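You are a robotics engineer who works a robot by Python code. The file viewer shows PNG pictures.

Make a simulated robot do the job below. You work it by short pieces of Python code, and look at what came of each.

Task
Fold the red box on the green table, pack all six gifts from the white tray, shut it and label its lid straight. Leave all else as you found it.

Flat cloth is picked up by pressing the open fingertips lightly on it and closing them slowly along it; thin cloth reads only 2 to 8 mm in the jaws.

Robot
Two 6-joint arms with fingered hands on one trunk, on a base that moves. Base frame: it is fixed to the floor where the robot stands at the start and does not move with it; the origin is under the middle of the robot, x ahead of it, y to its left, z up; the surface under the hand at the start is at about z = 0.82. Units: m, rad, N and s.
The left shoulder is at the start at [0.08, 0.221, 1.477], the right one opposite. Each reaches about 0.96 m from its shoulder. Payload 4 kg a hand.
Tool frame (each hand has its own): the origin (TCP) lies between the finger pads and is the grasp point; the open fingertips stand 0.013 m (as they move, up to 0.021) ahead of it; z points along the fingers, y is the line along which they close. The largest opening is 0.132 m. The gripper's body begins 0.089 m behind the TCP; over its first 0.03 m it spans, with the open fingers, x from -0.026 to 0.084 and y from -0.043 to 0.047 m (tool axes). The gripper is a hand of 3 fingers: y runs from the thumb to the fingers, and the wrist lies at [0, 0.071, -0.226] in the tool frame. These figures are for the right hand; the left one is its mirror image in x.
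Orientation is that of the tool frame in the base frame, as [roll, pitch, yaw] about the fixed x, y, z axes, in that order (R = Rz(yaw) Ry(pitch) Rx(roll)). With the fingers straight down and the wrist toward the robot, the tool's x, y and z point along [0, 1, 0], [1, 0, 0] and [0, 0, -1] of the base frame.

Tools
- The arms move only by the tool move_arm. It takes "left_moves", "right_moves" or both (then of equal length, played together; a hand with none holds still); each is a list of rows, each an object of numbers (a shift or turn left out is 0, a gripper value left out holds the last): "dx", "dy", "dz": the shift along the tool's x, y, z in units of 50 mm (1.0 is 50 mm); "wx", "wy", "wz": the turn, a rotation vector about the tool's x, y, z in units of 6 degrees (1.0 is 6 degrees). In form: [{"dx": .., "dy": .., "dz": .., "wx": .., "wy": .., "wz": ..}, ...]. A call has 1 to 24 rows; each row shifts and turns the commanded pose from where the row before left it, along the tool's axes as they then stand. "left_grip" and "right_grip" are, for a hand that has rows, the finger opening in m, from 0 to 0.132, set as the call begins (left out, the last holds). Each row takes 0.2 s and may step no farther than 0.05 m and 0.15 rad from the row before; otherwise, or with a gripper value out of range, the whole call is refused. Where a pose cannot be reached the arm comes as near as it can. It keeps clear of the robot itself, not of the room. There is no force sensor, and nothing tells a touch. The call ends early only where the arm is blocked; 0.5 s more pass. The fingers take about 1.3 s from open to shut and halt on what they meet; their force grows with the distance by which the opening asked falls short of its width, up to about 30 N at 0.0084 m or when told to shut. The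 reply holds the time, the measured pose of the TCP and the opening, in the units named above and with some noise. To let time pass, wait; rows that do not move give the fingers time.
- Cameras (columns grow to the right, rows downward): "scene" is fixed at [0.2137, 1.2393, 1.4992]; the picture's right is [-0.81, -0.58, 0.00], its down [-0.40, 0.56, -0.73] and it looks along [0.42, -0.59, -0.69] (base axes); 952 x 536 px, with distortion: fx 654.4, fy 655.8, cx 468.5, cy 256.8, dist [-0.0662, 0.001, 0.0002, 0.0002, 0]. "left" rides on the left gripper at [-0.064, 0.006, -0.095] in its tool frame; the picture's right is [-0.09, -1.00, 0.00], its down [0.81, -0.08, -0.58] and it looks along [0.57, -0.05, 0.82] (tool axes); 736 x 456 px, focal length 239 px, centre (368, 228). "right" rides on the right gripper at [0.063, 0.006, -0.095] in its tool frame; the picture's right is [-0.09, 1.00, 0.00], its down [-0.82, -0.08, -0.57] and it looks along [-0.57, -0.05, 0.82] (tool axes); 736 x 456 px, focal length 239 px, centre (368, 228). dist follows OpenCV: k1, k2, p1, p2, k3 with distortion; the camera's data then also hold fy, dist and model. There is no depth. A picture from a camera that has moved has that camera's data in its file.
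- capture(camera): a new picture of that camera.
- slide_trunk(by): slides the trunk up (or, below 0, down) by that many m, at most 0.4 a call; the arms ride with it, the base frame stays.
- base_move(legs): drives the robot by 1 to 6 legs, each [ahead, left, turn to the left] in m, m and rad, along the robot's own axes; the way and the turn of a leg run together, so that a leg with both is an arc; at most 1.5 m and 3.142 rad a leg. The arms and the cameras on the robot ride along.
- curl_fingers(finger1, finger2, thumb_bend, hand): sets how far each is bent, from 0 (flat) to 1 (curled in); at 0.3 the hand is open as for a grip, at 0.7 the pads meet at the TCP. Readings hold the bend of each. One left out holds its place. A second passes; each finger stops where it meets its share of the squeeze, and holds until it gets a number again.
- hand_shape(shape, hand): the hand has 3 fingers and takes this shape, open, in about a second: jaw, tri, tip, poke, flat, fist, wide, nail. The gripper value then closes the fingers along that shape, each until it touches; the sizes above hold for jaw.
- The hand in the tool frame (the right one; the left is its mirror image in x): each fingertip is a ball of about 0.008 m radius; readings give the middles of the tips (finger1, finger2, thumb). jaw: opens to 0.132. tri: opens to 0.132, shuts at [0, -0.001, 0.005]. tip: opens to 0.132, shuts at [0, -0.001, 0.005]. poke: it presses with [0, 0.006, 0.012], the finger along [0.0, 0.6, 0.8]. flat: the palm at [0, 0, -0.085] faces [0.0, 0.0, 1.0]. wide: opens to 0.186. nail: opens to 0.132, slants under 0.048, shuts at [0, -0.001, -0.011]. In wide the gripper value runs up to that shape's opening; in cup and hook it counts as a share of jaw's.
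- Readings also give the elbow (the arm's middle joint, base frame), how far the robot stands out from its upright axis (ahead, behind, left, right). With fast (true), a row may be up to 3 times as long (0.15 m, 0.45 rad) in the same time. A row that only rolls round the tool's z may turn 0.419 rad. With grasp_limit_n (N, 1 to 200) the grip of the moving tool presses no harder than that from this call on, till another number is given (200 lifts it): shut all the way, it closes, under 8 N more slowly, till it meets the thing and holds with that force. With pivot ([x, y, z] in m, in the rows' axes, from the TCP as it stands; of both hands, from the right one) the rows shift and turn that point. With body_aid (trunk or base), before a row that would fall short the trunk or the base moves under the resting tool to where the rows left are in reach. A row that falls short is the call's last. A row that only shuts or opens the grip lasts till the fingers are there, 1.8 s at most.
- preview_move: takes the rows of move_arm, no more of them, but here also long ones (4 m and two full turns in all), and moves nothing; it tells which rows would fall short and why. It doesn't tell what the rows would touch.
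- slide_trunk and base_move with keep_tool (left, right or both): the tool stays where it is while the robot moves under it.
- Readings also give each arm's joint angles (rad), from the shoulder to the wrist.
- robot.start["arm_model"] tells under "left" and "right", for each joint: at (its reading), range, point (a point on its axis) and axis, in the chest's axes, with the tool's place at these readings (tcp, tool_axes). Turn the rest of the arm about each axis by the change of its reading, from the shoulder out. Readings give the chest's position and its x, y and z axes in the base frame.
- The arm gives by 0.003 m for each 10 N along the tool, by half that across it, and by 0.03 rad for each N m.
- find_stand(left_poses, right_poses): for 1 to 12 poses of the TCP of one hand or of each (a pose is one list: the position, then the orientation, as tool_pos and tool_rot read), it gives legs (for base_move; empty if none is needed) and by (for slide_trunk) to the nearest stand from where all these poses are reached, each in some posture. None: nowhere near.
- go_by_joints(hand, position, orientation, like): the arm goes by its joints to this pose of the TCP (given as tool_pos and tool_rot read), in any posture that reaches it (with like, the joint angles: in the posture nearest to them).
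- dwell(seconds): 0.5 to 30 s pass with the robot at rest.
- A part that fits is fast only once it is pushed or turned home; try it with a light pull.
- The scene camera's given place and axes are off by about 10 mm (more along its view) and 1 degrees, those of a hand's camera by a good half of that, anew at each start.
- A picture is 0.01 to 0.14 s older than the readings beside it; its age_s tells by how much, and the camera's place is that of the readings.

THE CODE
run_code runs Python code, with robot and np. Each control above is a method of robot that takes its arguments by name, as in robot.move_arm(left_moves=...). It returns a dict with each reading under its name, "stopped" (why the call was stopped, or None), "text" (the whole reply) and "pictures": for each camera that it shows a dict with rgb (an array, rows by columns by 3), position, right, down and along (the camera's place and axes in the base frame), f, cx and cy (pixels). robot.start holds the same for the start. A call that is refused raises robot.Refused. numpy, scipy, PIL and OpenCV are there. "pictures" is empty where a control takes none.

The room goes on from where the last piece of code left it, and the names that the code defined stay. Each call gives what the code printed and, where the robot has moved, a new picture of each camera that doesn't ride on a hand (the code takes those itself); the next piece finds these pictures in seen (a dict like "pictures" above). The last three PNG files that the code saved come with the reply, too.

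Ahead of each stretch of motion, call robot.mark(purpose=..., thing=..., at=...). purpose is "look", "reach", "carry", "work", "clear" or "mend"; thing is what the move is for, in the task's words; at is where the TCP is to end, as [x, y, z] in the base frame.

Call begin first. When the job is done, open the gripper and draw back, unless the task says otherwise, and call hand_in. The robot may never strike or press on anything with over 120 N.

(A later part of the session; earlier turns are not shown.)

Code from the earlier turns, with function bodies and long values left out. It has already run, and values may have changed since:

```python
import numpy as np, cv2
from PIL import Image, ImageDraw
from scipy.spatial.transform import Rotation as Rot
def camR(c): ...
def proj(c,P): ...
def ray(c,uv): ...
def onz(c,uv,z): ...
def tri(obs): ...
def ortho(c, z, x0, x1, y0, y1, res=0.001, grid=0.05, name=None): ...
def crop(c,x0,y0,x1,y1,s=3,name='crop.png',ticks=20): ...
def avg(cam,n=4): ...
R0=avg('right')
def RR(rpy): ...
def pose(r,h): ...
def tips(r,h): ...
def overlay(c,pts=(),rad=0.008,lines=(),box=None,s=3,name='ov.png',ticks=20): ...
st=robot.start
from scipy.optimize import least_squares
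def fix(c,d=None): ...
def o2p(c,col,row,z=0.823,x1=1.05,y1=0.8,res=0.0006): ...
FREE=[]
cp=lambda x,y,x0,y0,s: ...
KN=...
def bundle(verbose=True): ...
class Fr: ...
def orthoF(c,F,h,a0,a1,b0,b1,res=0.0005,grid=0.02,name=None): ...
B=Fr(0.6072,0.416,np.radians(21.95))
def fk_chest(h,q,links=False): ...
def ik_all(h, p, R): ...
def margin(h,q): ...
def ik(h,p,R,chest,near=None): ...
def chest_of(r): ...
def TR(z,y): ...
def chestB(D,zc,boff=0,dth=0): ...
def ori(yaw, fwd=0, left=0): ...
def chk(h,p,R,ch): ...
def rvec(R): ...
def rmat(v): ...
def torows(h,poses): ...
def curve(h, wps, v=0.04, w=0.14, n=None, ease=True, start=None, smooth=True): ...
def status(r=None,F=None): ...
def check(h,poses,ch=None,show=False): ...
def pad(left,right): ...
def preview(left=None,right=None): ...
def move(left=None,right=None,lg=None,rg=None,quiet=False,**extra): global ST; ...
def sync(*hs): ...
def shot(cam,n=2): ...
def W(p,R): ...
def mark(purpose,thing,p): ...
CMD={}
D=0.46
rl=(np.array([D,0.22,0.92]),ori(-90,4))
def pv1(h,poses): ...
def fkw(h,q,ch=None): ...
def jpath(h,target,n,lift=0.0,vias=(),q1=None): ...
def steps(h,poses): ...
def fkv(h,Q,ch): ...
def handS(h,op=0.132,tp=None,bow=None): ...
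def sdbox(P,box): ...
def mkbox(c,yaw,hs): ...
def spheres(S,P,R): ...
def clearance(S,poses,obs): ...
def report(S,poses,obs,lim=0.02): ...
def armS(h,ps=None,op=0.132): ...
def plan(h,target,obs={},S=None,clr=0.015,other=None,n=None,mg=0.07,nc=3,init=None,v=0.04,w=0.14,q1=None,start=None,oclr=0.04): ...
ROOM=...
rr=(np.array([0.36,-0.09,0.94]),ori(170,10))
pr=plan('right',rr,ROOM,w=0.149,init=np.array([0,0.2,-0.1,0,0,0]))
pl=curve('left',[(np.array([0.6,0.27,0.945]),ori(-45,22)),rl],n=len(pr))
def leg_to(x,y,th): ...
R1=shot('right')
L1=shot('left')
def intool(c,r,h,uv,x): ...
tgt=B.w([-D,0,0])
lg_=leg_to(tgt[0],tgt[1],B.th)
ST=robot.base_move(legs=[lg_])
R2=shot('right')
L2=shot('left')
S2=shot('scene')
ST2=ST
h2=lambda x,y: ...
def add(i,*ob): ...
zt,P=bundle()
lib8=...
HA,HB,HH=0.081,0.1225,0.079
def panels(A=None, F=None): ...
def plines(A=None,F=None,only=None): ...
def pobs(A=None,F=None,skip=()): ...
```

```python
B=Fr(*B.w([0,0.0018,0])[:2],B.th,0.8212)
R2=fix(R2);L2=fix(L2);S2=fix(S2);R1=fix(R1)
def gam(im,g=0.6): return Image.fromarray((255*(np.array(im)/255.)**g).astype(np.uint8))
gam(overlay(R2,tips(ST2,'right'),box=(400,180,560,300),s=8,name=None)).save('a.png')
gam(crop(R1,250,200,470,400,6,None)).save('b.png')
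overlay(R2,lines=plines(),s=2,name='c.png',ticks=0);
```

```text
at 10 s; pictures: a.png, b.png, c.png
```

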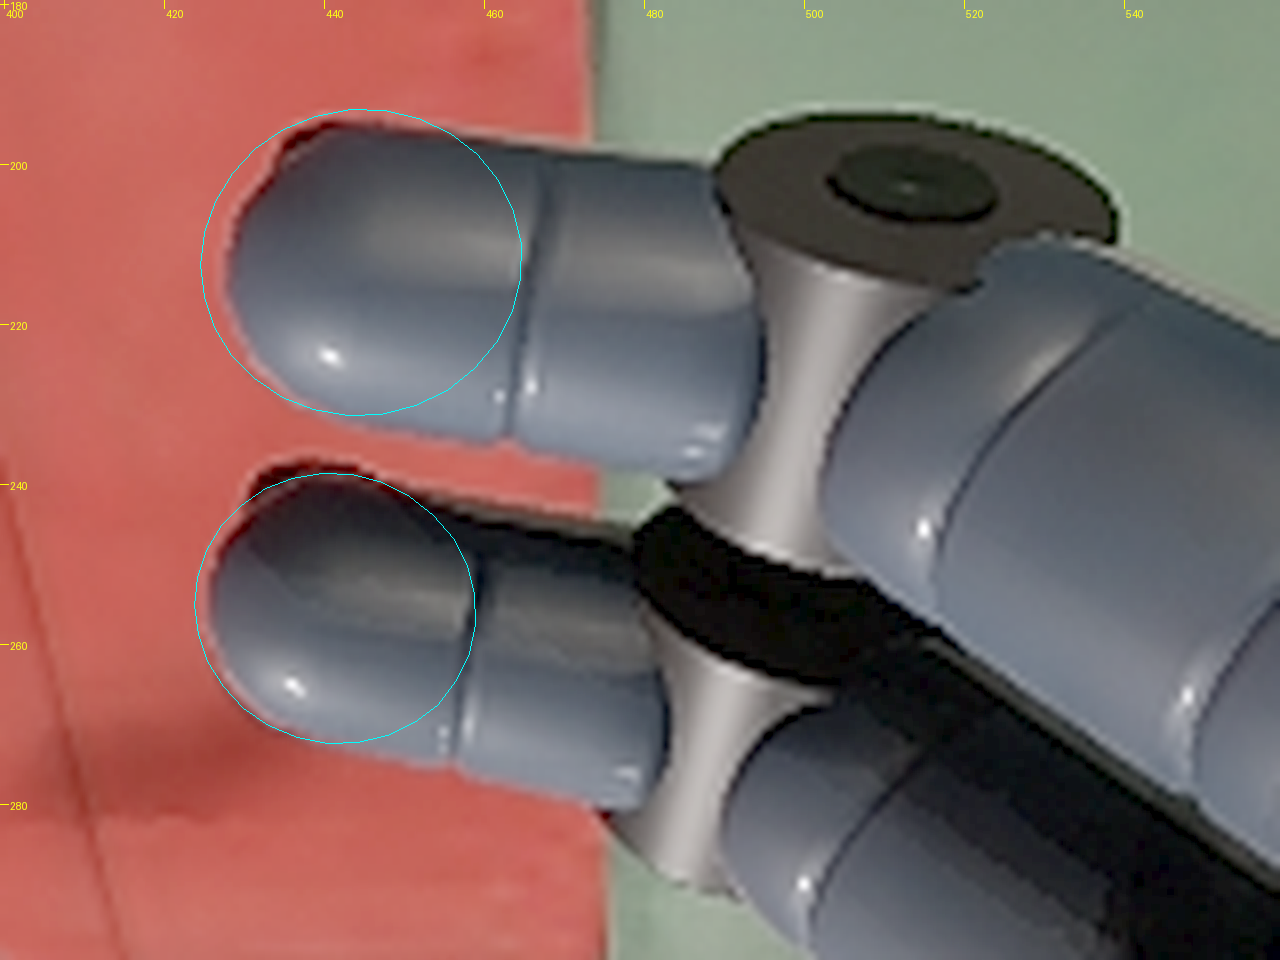

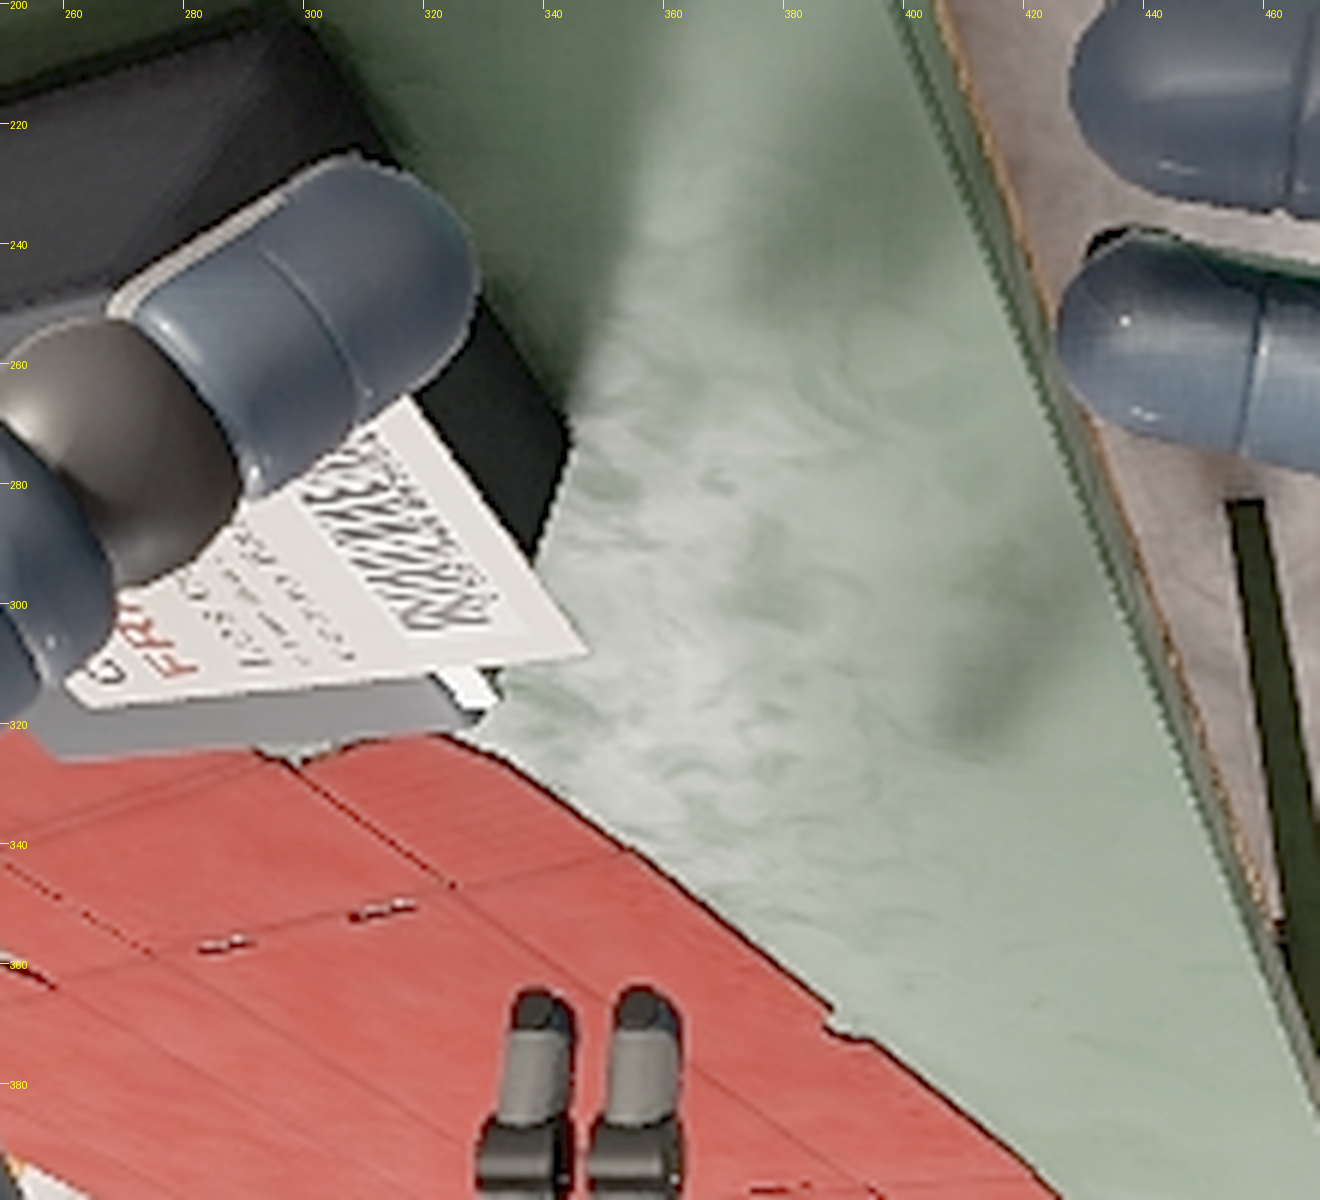

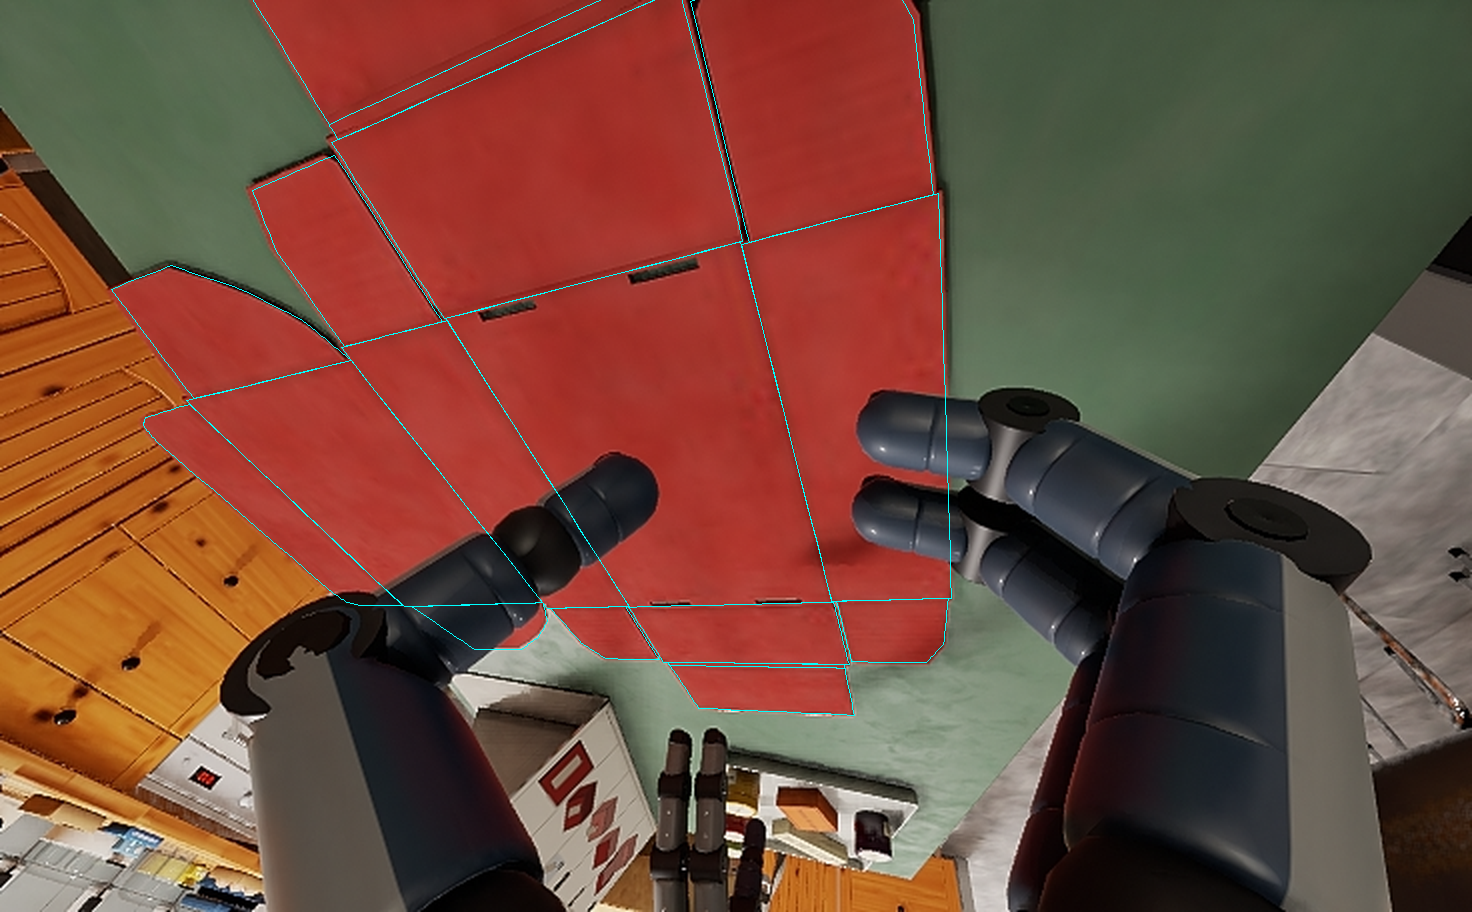

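```python
def at(tl,p,R): 
    Rw=B.R@R; return (B.w(p)-Rw@np.array(tl),Rw)
FN=np.array([0,0.0293,-0.011]); TN=np.array([0,-0.0314,-0.0115])
Rf=ori(180,15)
pl=curve('left',[W([0.0,0.185,0.04],ori(-90)),W([0,0.18,0.018],ori(-90))],v=0.02)
pr=curve('right',[at(FN,[-0.168,-0.075,0.04],Rf),at(FN,[-0.173,-0.07,0.013],Rf)],v=0.022)
pl=curve('left',[W([0.0,0.185,0.04],ori(-90)),W([0,0.18,0.018],ori(-90))],n=len(pr))
check('left',pl);check('right',pr);preview(pl,pr)
mark('reach','red box',pr[-1][0])
move(pl,pr)
mark('work','red box',B.w([0,0.18,0.011]))
move([W([0,0.18,0.014],ori(-90)),W([0,0.18,0.0115],ori(-90))],[at(FN,[-0.173,-0.07,0.010],Rf),at(FN,[-0.173,-0.07,0.007],Rf)])
print(ST['left_fingertips'],ST['right_fingertips'])
R3=shot('right'); crop(R3,0,0,736,456,2,'r.png',0);
```

```text
left 7 rows; margins [0.18 0.19 0.19 0.21 0.22 0.25 0.26] max dq 0.05 end q [-0.26  0.02  1.55 -0.68 -1.75 -1.37]
right 7 rows; margins [0.37 0.41 0.46 0.52 0.58 0.64 0.67] max dq 0.07 end q [-0.97 -0.48  1.89 -0.94 -0.99 -1.8 ]
every row is in reach
left fingertips at the last pose, as now bent (base frame): [[0.556, 0.513, 0.834], [0.579, 0.522, 0.834], [0.512, 0.656, 0.835]]
right fingertips at the last pose, as now bent (base frame): [[0.478, 0.277, 0.834], [0.469, 0.3, 0.834], [0.527, 0.31, 0.851]]
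left tcp [0.0003 0.1812 0.0195] err [0.3 1.2 1.5] [-0.  -0.2 -0.1] open 0.1322 jaw q [-0.27  0.02  1.56 -0.68 -1.74 -1.36]
   tips [[-0.0121, 0.1073, 0.0148], [0.0125, 0.1079, 0.0152], [-0.0001, 0.2557, 0.016]]
right tcp [-0.1413 -0.071   0.0083] err [ 0.5 -1.  -1.7] [-0.1  0.1  0.2] open 0.0441 nail q [-0.98 -0.48  1.88 -0.95 -0.98 -1.79]
   tips [[-0.172, -0.0829, 0.0116], [-0.1728, -0.0588, 0.0113], [-0.1139, -0.0711, 0.0275]]
t 11.7 stopped None chest z 1.4767
left tcp [0.0006 0.1808 0.0146] err [0.6 0.8 3.1] [-0.1 -0.2 -0.1] open 0.1322 jaw q [-0.27  0.02  1.54 -0.68 -1.73 -1.35]
   tips [[-0.0119, 0.1068, 0.01], [0.0127, 0.1075, 0.0104], [0.0002, 0.2553, 0.0109]]
right tcp [-0.1413 -0.0704  0.0044] err [ 0.6 -0.4  0.4] [-0.1  0.1  0.2] open 0.0443 nail q [-0.97 -0.48  1.86 -0.96 -0.97 -1.77]
   tips [[-0.172, -0.0823, 0.0077], [-0.1727, -0.0582, 0.0074], [-0.1139, -0.0704, 0.0236]]
t 13.4 stopped None chest z 1.4775
[[-0.0124, 0.074, 0.0047], [0.0122, 0.0733, 0.0044], [-0.0005, -0.0745, 0.0035]] [[0.0118, 0.0289, -0.0111], [-0.0123, 0.0296, -0.011], [0.0002, -0.0314, -0.0115]]
at 13 s; pictures: scene, r.png
```

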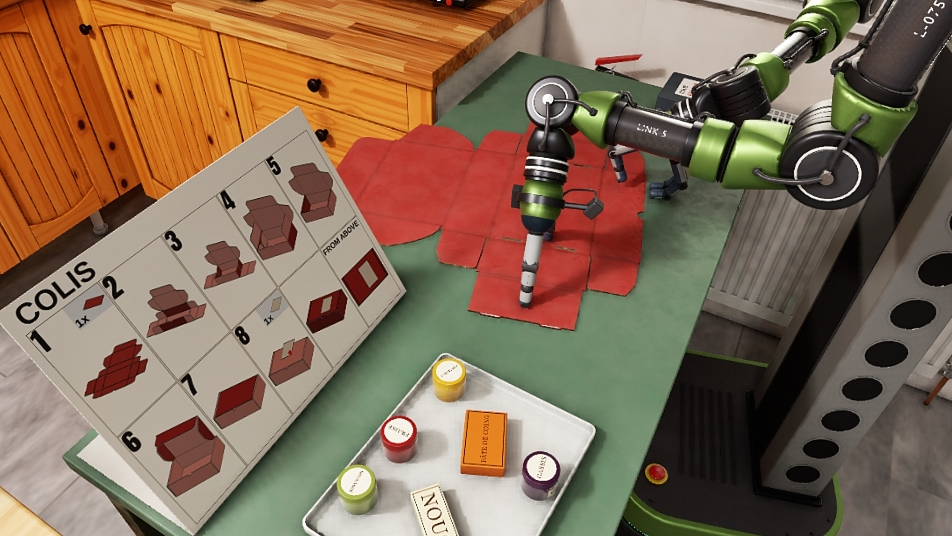

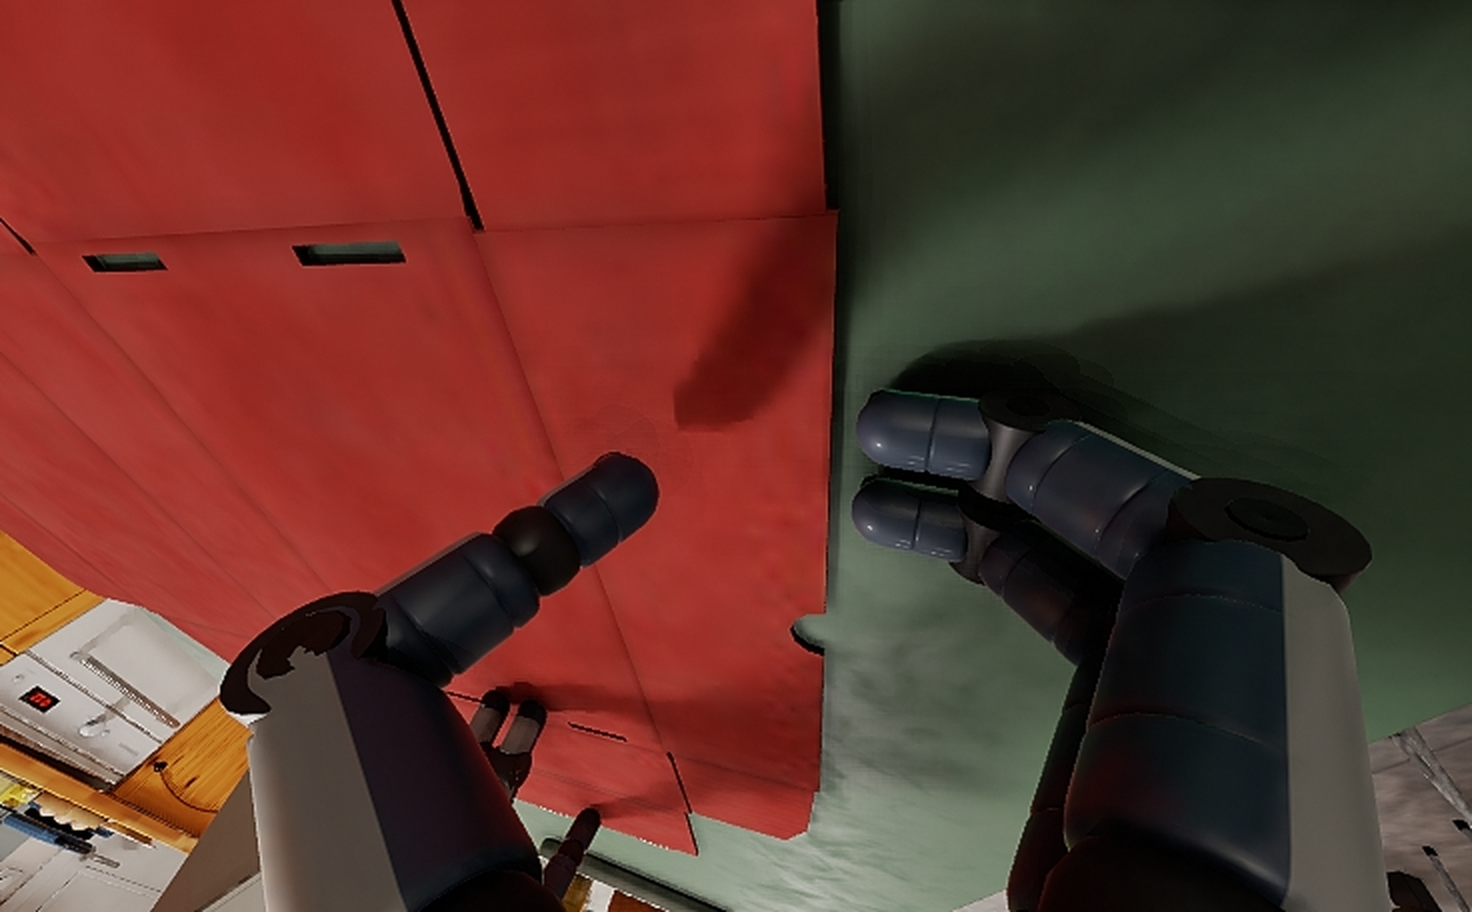

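```python
mark('work','red box',at(FN,[-0.156,-0.07,0.0078],Rf)[0])
pr=[at(FN,[a,-0.07,0.0078],Rf) for a in [-0.171,-0.168,-0.165,-0.162,-0.159,-0.156]]
move([W([0,0.18,0.009],ori(-90))],pr)
print(ST['right_fingertips'])
R3=shot('right'); overlay(R3,lines=plines(only=['base','front']),s=2,name='r.png',ticks=0);
```

```text
left tcp [0.0012 0.1814 0.0135] err [1.2 1.4 4.5] [-0.  -0.5  0.4] open 0.131 jaw q [-0.27  0.02  1.53 -0.68 -1.73 -1.34]
   tips [[-0.0107, 0.1074, 0.0087], [0.0139, 0.1082, 0.0093], [0.0004, 0.2568, 0.0098]]
right tcp [-0.1241 -0.0724  0.003 ] err [ 0.8 -2.4 -1.8] [0.1 0.4 0.2] open 0.0455 nail q [-0.9  -0.46  1.85 -0.93 -0.92 -1.84]
   tips [[-0.1579, -0.0842, 0.0064], [-0.1576, -0.0611, 0.0061], [-0.0966, -0.0726, 0.0221]]
t 15.2 stopped None chest z 1.4775
[[0.0116, 0.0319, -0.0119], [-0.0115, 0.0316, -0.0115], [0.0002, -0.0314, -0.0115]]
at 15 s; pictures: scene, r.png
```

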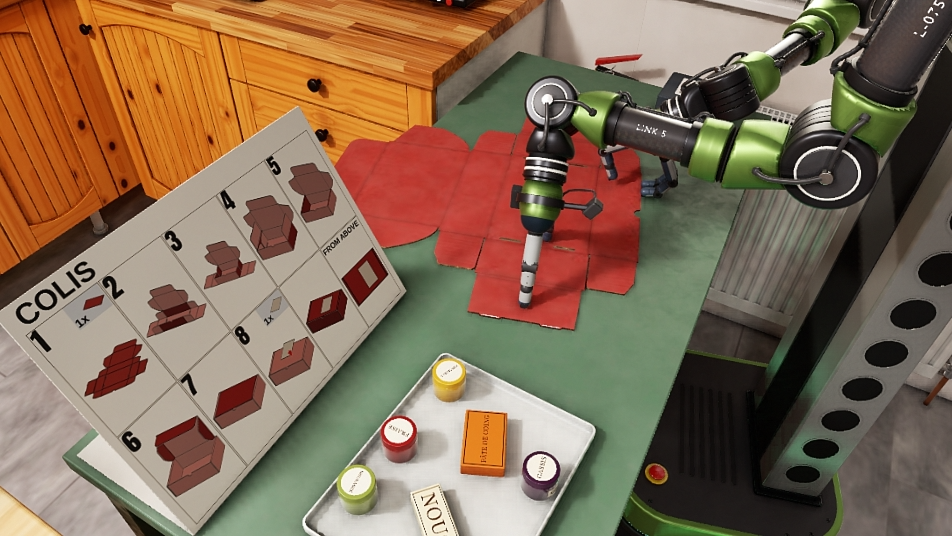

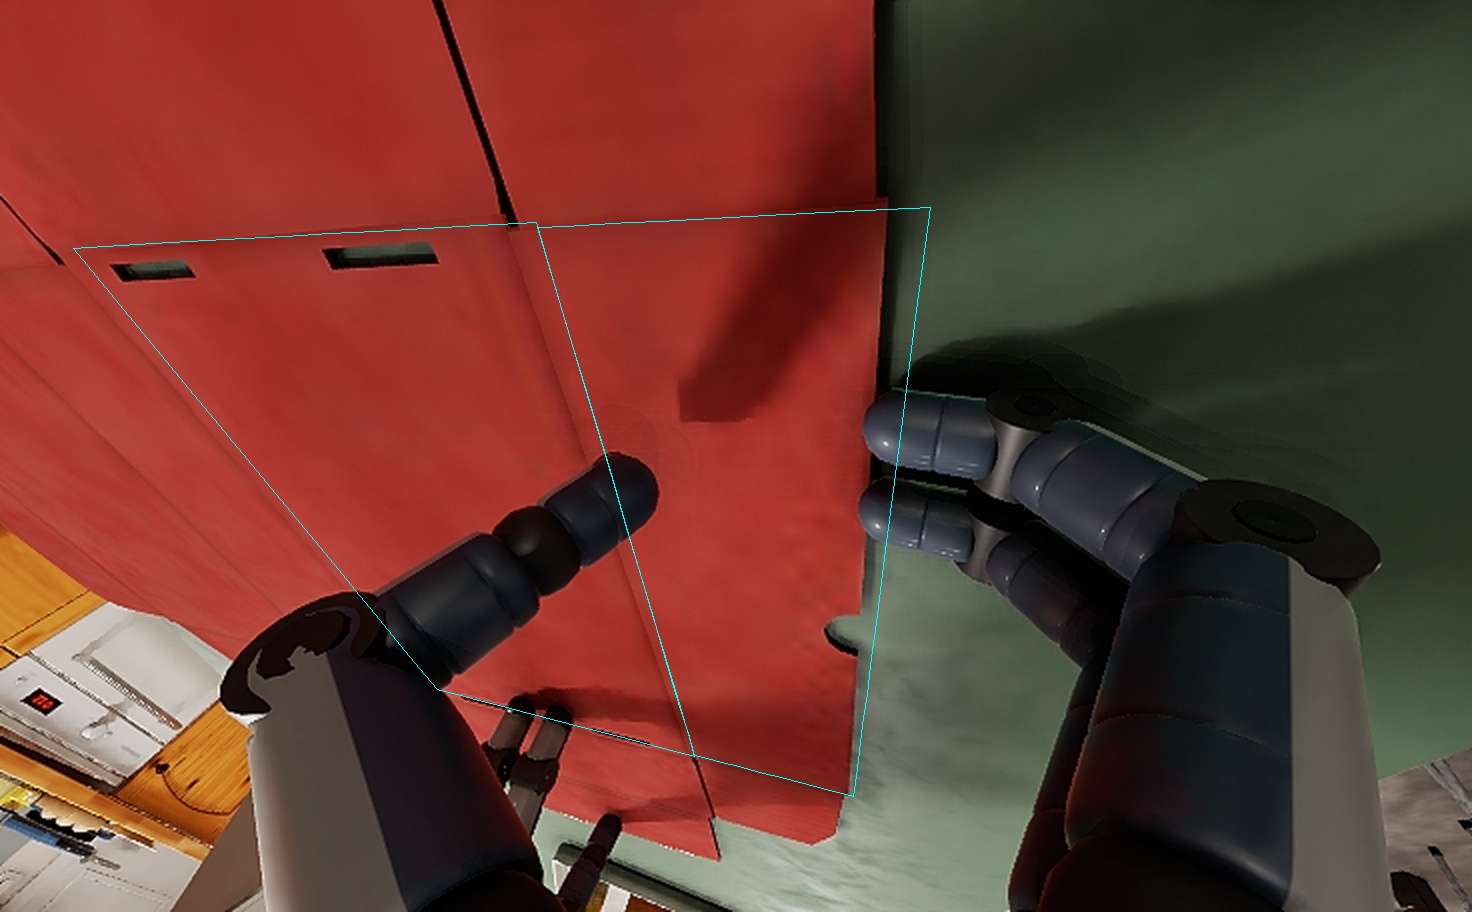

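```python
def fitB(obs,h=0.002,B0=None):
    B0=B0 or B
    def res(x):
        F=Fr(B0.o[0]+x[0],B0.o[1]+x[1],B0.th+x[2],B0.o[2])
        return np.concatenate([proj(c,F.w([p[0],p[1],p[2] if len(p)>2 else h]))-uv for c,uv,p in obs])
    s=least_squares(res,np.zeros(3),x_scale=0.01); x=s.x; F=Fr(B0.o[0]+x[0],B0.o[1]+x[1],B0.th+x[2],B0.o[2]); print(F,'res',np.round(s.fun,1)); return F
SLOT={'rn':(-0.0435,-0.119),'rf':(0.043,-0.119),'ln':(-0.0435,0.119),'lf':(0.043,0.119)}
S3=shot('scene')
B=fitB([(R3,h2(380,255),SLOT['rn']),(R3,h2(152,270),SLOT['rf']),(R3,h2(622,738),SLOT['ln']),(R3,h2(719,860),(-0.0753,0.2863)),(S3,np.array([574.,329.5]),(-0.0753,0.2863)),(S3,np.array([467.5,309.5]),(0.075,0.2863))])
status()
ft=B.l(CMD['right'][0]+CMD['right'][1]@FN); print(ft)
Rf_=B.R.T@CMD['right'][1]
r0=np.hypot(ft[0]+HA,ft[2]-0.001); a0=np.arctan2(ft[2]-0.001,-(ft[0]+HA)); print(r0,np.degrees(a0))
def arcF(r,ang,b,R,tl=FN): return at(tl,[-HA-r*np.cos(ang),b,0.001+r*np.sin(ang)],R)
pr=[arcF(r0-0.0003*i,a0+np.radians(2.0*i),ft[1],Rf_) for i in range(1,7)]
mark('work','red box',pr[-1][0])
move(right=pr); print(ST['right_fingertips'])
R3=shot('right'); overlay(R3,lines=plines(only=['base','front']),s=2,name='r.png',ticks=0);
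```

```text
Fr(0.6108,0.4219,23.11 deg) res [-0.1 -0.6  0.7 -0.4 -0.9 -1.  -0.2  1.1 -0.4  0.9  0.1  2.4]
left tcp [-0.0008  0.1792  0.0135] err [1.2 1.4 4.5] [-0.  -0.5  0.4] open 0.131 jaw q [-0.27  0.02  1.53 -0.68 -1.73 -1.34]
   tips [[-0.0141, 0.1054, 0.0087], [0.0105, 0.1057, 0.0093], [-0.0, 0.2546, 0.0098]]
right tcp [-0.1312 -0.0721  0.003 ] err [ 0.7 -2.4 -1.8] [0.1 0.4 0.2] open 0.0455 nail q [-0.9  -0.46  1.85 -0.93 -0.92 -1.84]
   tips [[-0.1652, -0.0831, 0.0064], [-0.1644, -0.06, 0.0061], [-0.1037, -0.0728, 0.0221]]
t 15.2 stopped None chest z 1.4775
[-0.163  -0.069   0.0078]
0.0822827980456429 4.7404337797647065
left tcp [-0.0008  0.1795  0.0135] err [1.2 1.7 4.5] [-0.2 -0.5  0.4] open 0.1318 jaw q [-0.27  0.02  1.53 -0.68 -1.73 -1.34]
   tips [[-0.0141, 0.1057, 0.0089], [0.0105, 0.1061, 0.0094], [0.0005, 0.2549, 0.0093]]
right tcp [-0.1256 -0.0689  0.0211] err [ 1.4  0.7 -0. ] [0.  0.2 0.2] open 0.0438 nail q [-0.88 -0.45  1.9  -0.9  -0.94 -1.9 ]
   tips [[-0.1574, -0.0809, 0.0238], [-0.1569, -0.0569, 0.0247], [-0.0981, -0.0696, 0.0402]]
t 16.8 stopped None chest z 1.4775
[[0.0125, 0.0299, -0.0107], [-0.0115, 0.0296, -0.0115], [0.0002, -0.0314, -0.0115]]
at 17 s; pictures: scene, r.png
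```

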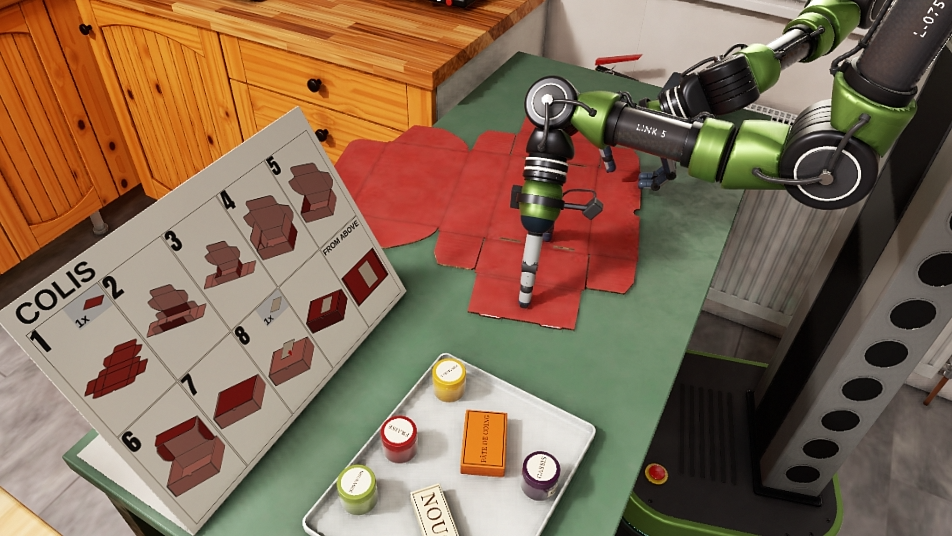

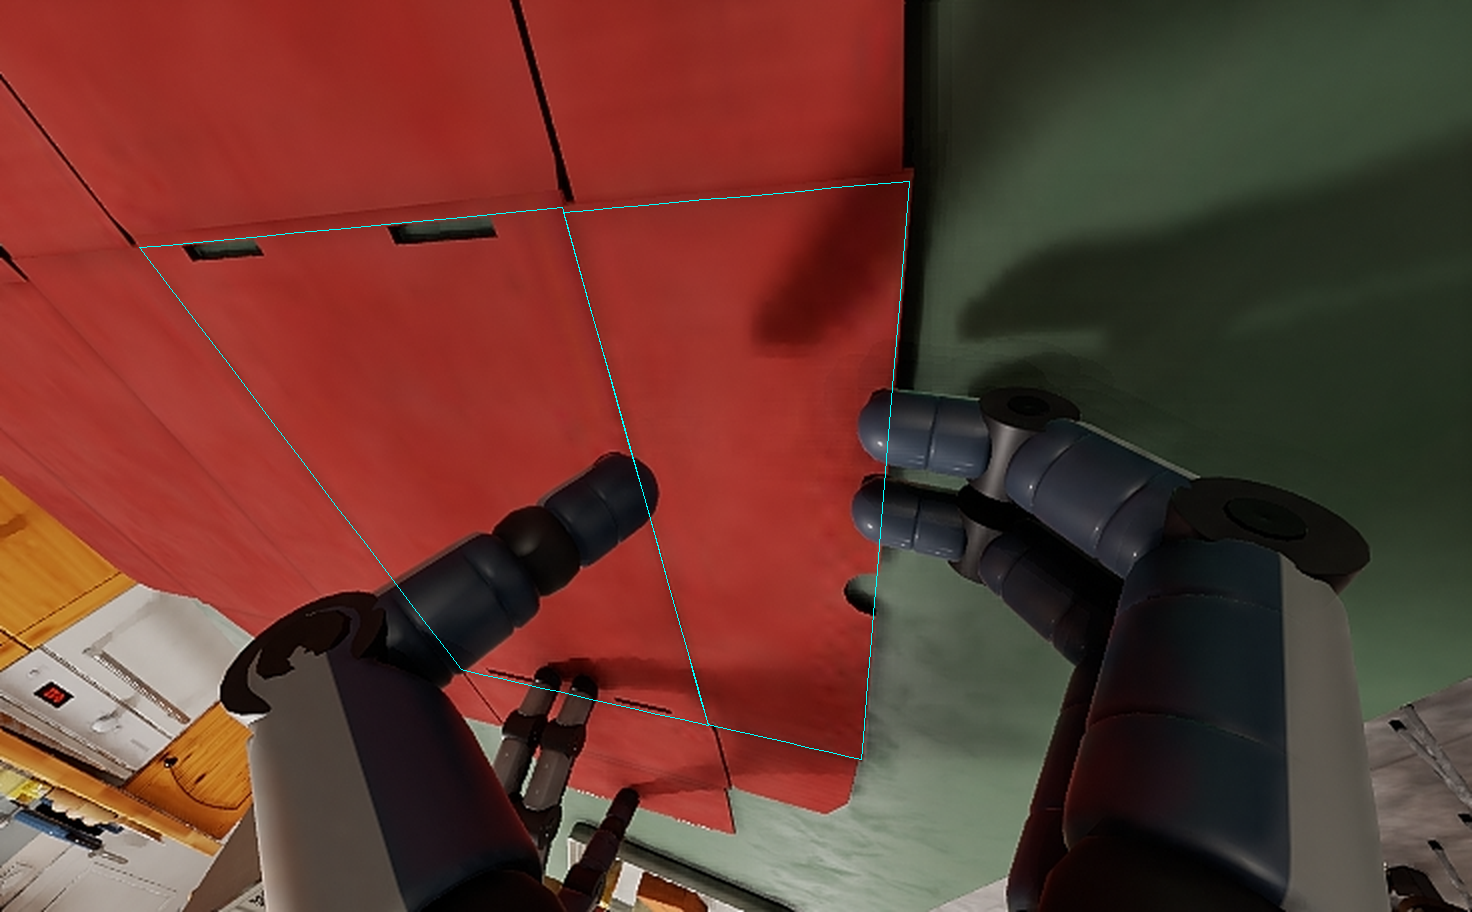

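```python
p,R=pose(ST2,'right'); c=R2
def toolray(c,r,h,uv):
    p,R=pose(r,h); return R.T@(c['position']-p),R.T@ray(c,uv)
def two(uv1,uv2):
    A=np.zeros((3,3));b=np.zeros(3)
    for uv,dx in [(uv1,0.012),(uv2,-0.012)]:
        o,d=toolray(R2,ST2,'right',uv); o=o-[dx,0,0]; M=np.eye(3)-np.outer(d,d); A+=M;b+=M@o
    return np.linalg.solve(A,b)
print('nail corner',two((434,198),(430.5,240)),'ball',two((446.5,214),(442,256.5)))
print([intool(R2,ST2,'right',(434,198),x) for x in (0.012,0.015,0.017)],[intool(R2,ST2,'right',(430.5,240),x) for x in (-0.012,-0.009,-0.007)],intool(R2,ST2,'right',(446.5,214),0.012),intool(R2,ST2,'right',(442,256.5),-0.012))
gam(crop(R3,180,90,300,135,10,None)).save('a.png')
gam(crop(S3,600,130,700,210,10,None)).save('b.png')
L3=shot('left'); gam(crop(L3,0,0,736,456,2,None),0.8).save('c.png')
```

```text
nail corner [ 0.0014  0.0268 -0.0008] ball [-0.0015  0.0302 -0.0104]
[array([0.012 , 0.0275, 0.0016]), array([ 0.015 ,  0.0261, -0.0038]), array([ 0.017 ,  0.0252, -0.0075])] [array([-0.012 ,  0.0271,  0.0009]), array([-0.009 ,  0.0261, -0.0029]), array([-0.007 ,  0.0255, -0.0054])] [ 0.012   0.0294 -0.0128] [-0.012   0.0298 -0.0121]
at 17 s; pictures: a.png, b.png, c.png
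```

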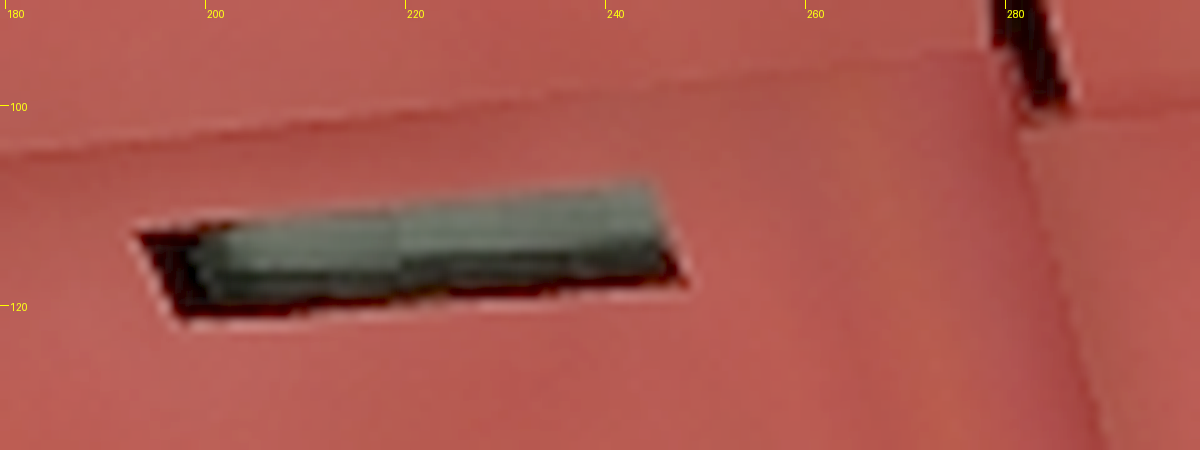

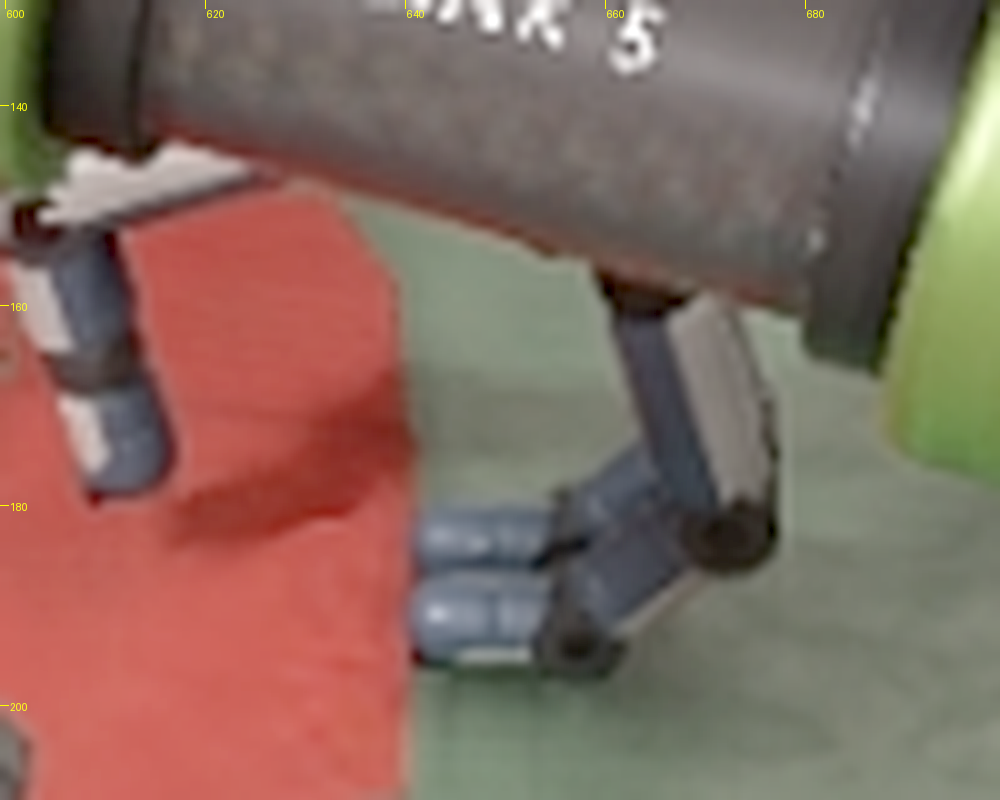

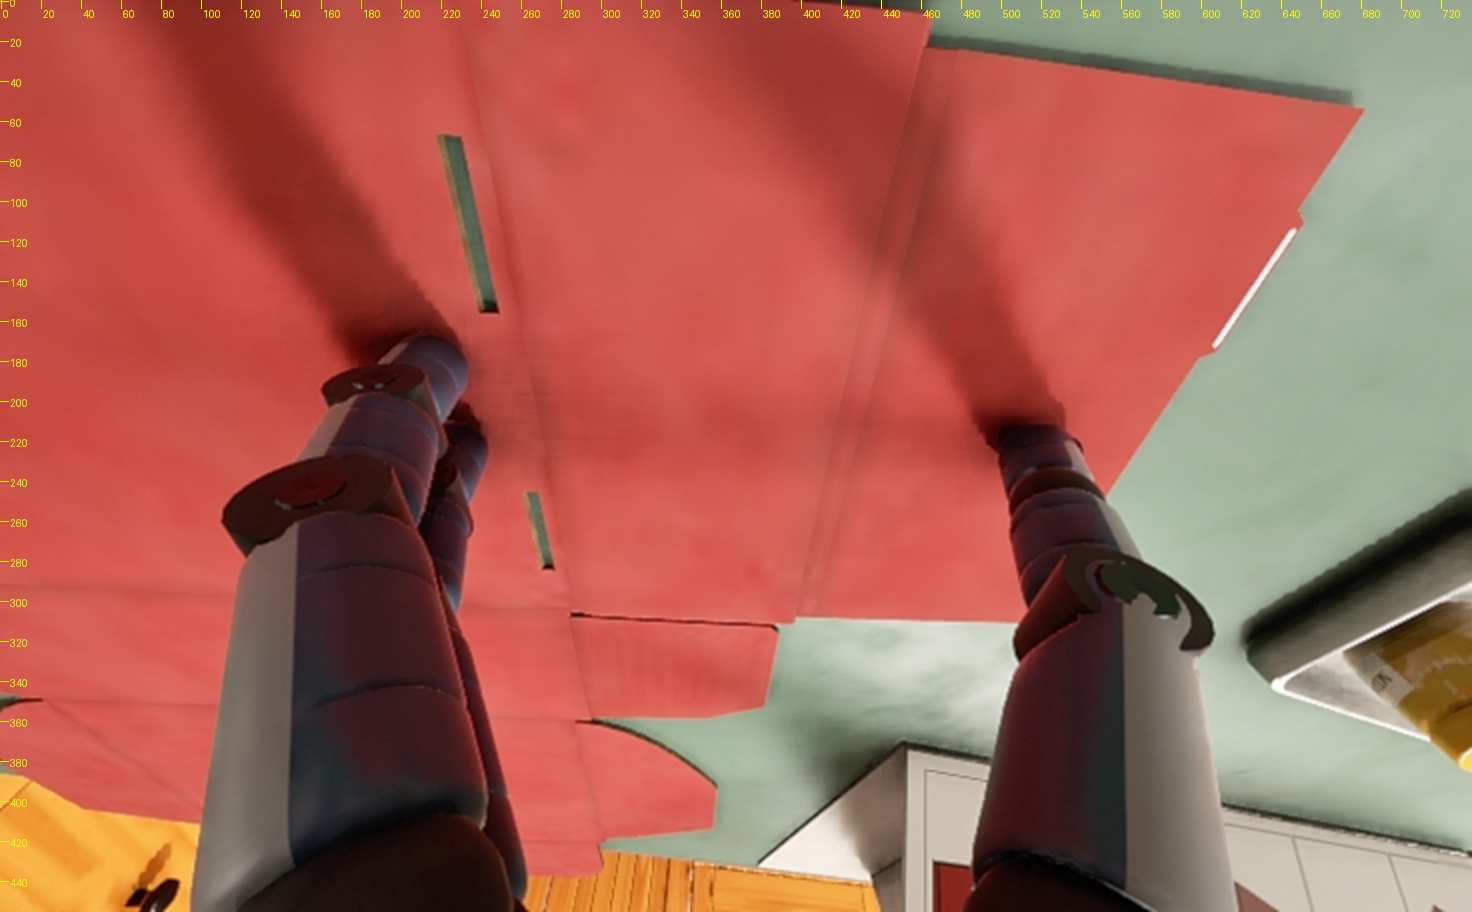

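```python
B=Fr(*B.w([0,-0.0012,0])[:2],B.th,0.8212)
Rf=ori(180,7)
mark('mend','red box',at(FN,[-0.157,-0.07,0.004],Rf)[0])
pr=[at(FN,[-0.166,-0.069,0.021],ori(180,12)),at(FN,[-0.171,-0.069,0.014],ori(180,9)),at(FN,[-0.171,-0.069,0.008],Rf),at(FN,[-0.171,-0.069,0.004],Rf)]+[at(FN,[a,-0.069,0.004],Rf) for a in [-0.169,-0.166,-0.163,-0.160,-0.157]]
pl=[(CMD['left'][0]-[0,0,0.0015],CMD['left'][1])]
move(pl,pr); print(ST['right_fingertips'])
R3=shot('right'); overlay(R3,lines=plines(only=['base','front']),s=2,name='r.png',ticks=0);
```

```text
left tcp [-0.0012  0.1806  0.0133] err [0.7 1.6 5.8] [-0.2 -0.6  0.4] open 0.1312 jaw q [-0.27  0.02  1.53 -0.68 -1.73 -1.34]
   tips [[-0.0146, 0.1068, 0.0087], [0.01, 0.1071, 0.0092], [0.0, 0.256, 0.0091]]
right tcp [-0.1288 -0.0706 -0.0002] err [-2.3 -1.6  3.1] [-0.   0.4  0. ] open 0.0461 nail q [-0.78 -0.41  1.85 -0.68 -0.91 -2.11]
   tips [[-0.1618, -0.0826, 0.0066], [-0.1619, -0.0585, 0.0073], [-0.099, -0.0708, 0.0148]]
t 19.1 stopped None chest z 1.4774
[[0.012, 0.032, -0.0106], [-0.0121, 0.032, -0.0113], [0.0002, -0.0314, -0.0115]]
at 19 s; pictures: scene, r.png
```

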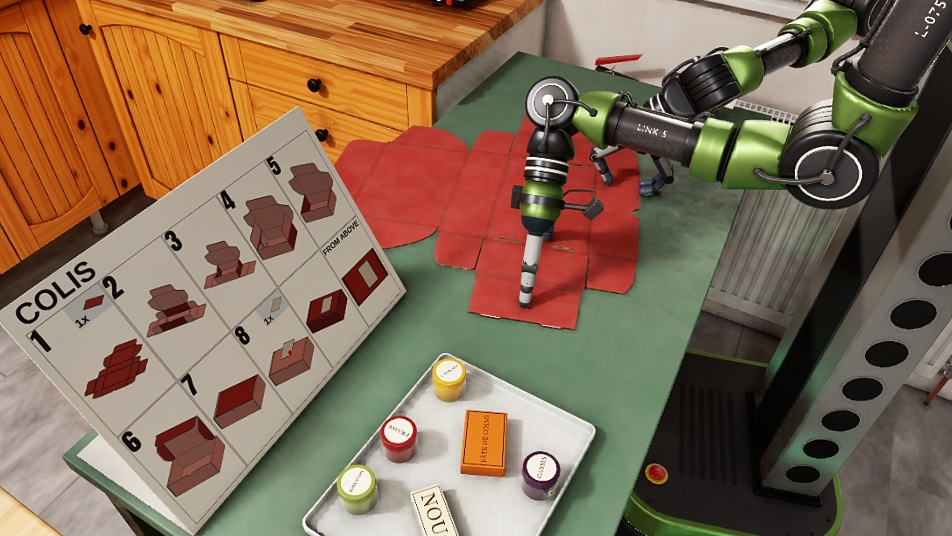

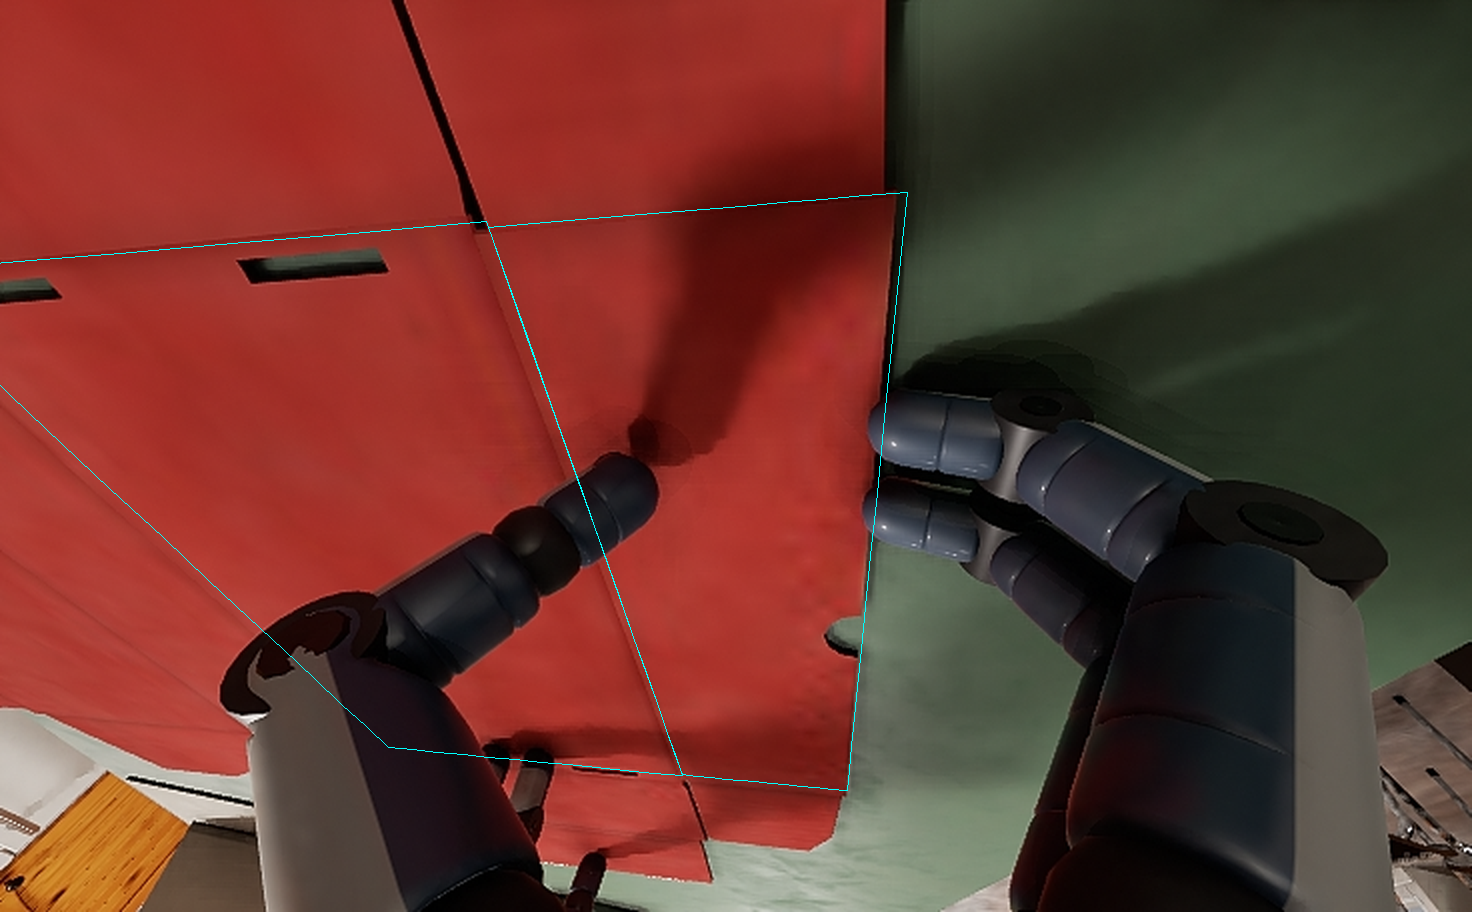

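```python
pr=[at(FN,[a,-0.069,h],Rf) for a,h in [(-0.157,0.007),(-0.157,0.0095),(-0.1568,0.012),(-0.1565,0.015),(-0.156,0.018)]]
mark('work','red box',pr[-1][0])
move(right=pr); print(ST['right_fingertips'])
R3=shot('right'); overlay(R3,lines=plines(only=['base','front']),s=2,name='r.png',ticks=0);
```

```text
left tcp [-0.0008  0.1807  0.0134] err [1.2 1.7 5.9] [-0.2 -0.5  0.5] open 0.1315 jaw q [-0.27  0.02  1.53 -0.68 -1.73 -1.34]
   tips [[-0.0139, 0.1068, 0.0089], [0.0107, 0.1073, 0.0094], [0.0003, 0.2561, 0.0091]]
right tcp [-0.1253 -0.0691  0.0121] err [ 0.3 -0.1  1.4] [ 0.  -0.   0.1] open 0.043 nail q [-0.77 -0.41  1.89 -0.67 -0.93 -2.13]
   tips [[-0.1557, -0.0811, 0.0199], [-0.1542, -0.0573, 0.0198], [-0.0955, -0.0692, 0.0274]]
t 20.7 stopped None chest z 1.4779
[[0.012, 0.0293, -0.0115], [-0.0118, 0.0278, -0.0112], [0.0002, -0.0314, -0.0115]]
at 21 s; pictures: scene, r.png
```

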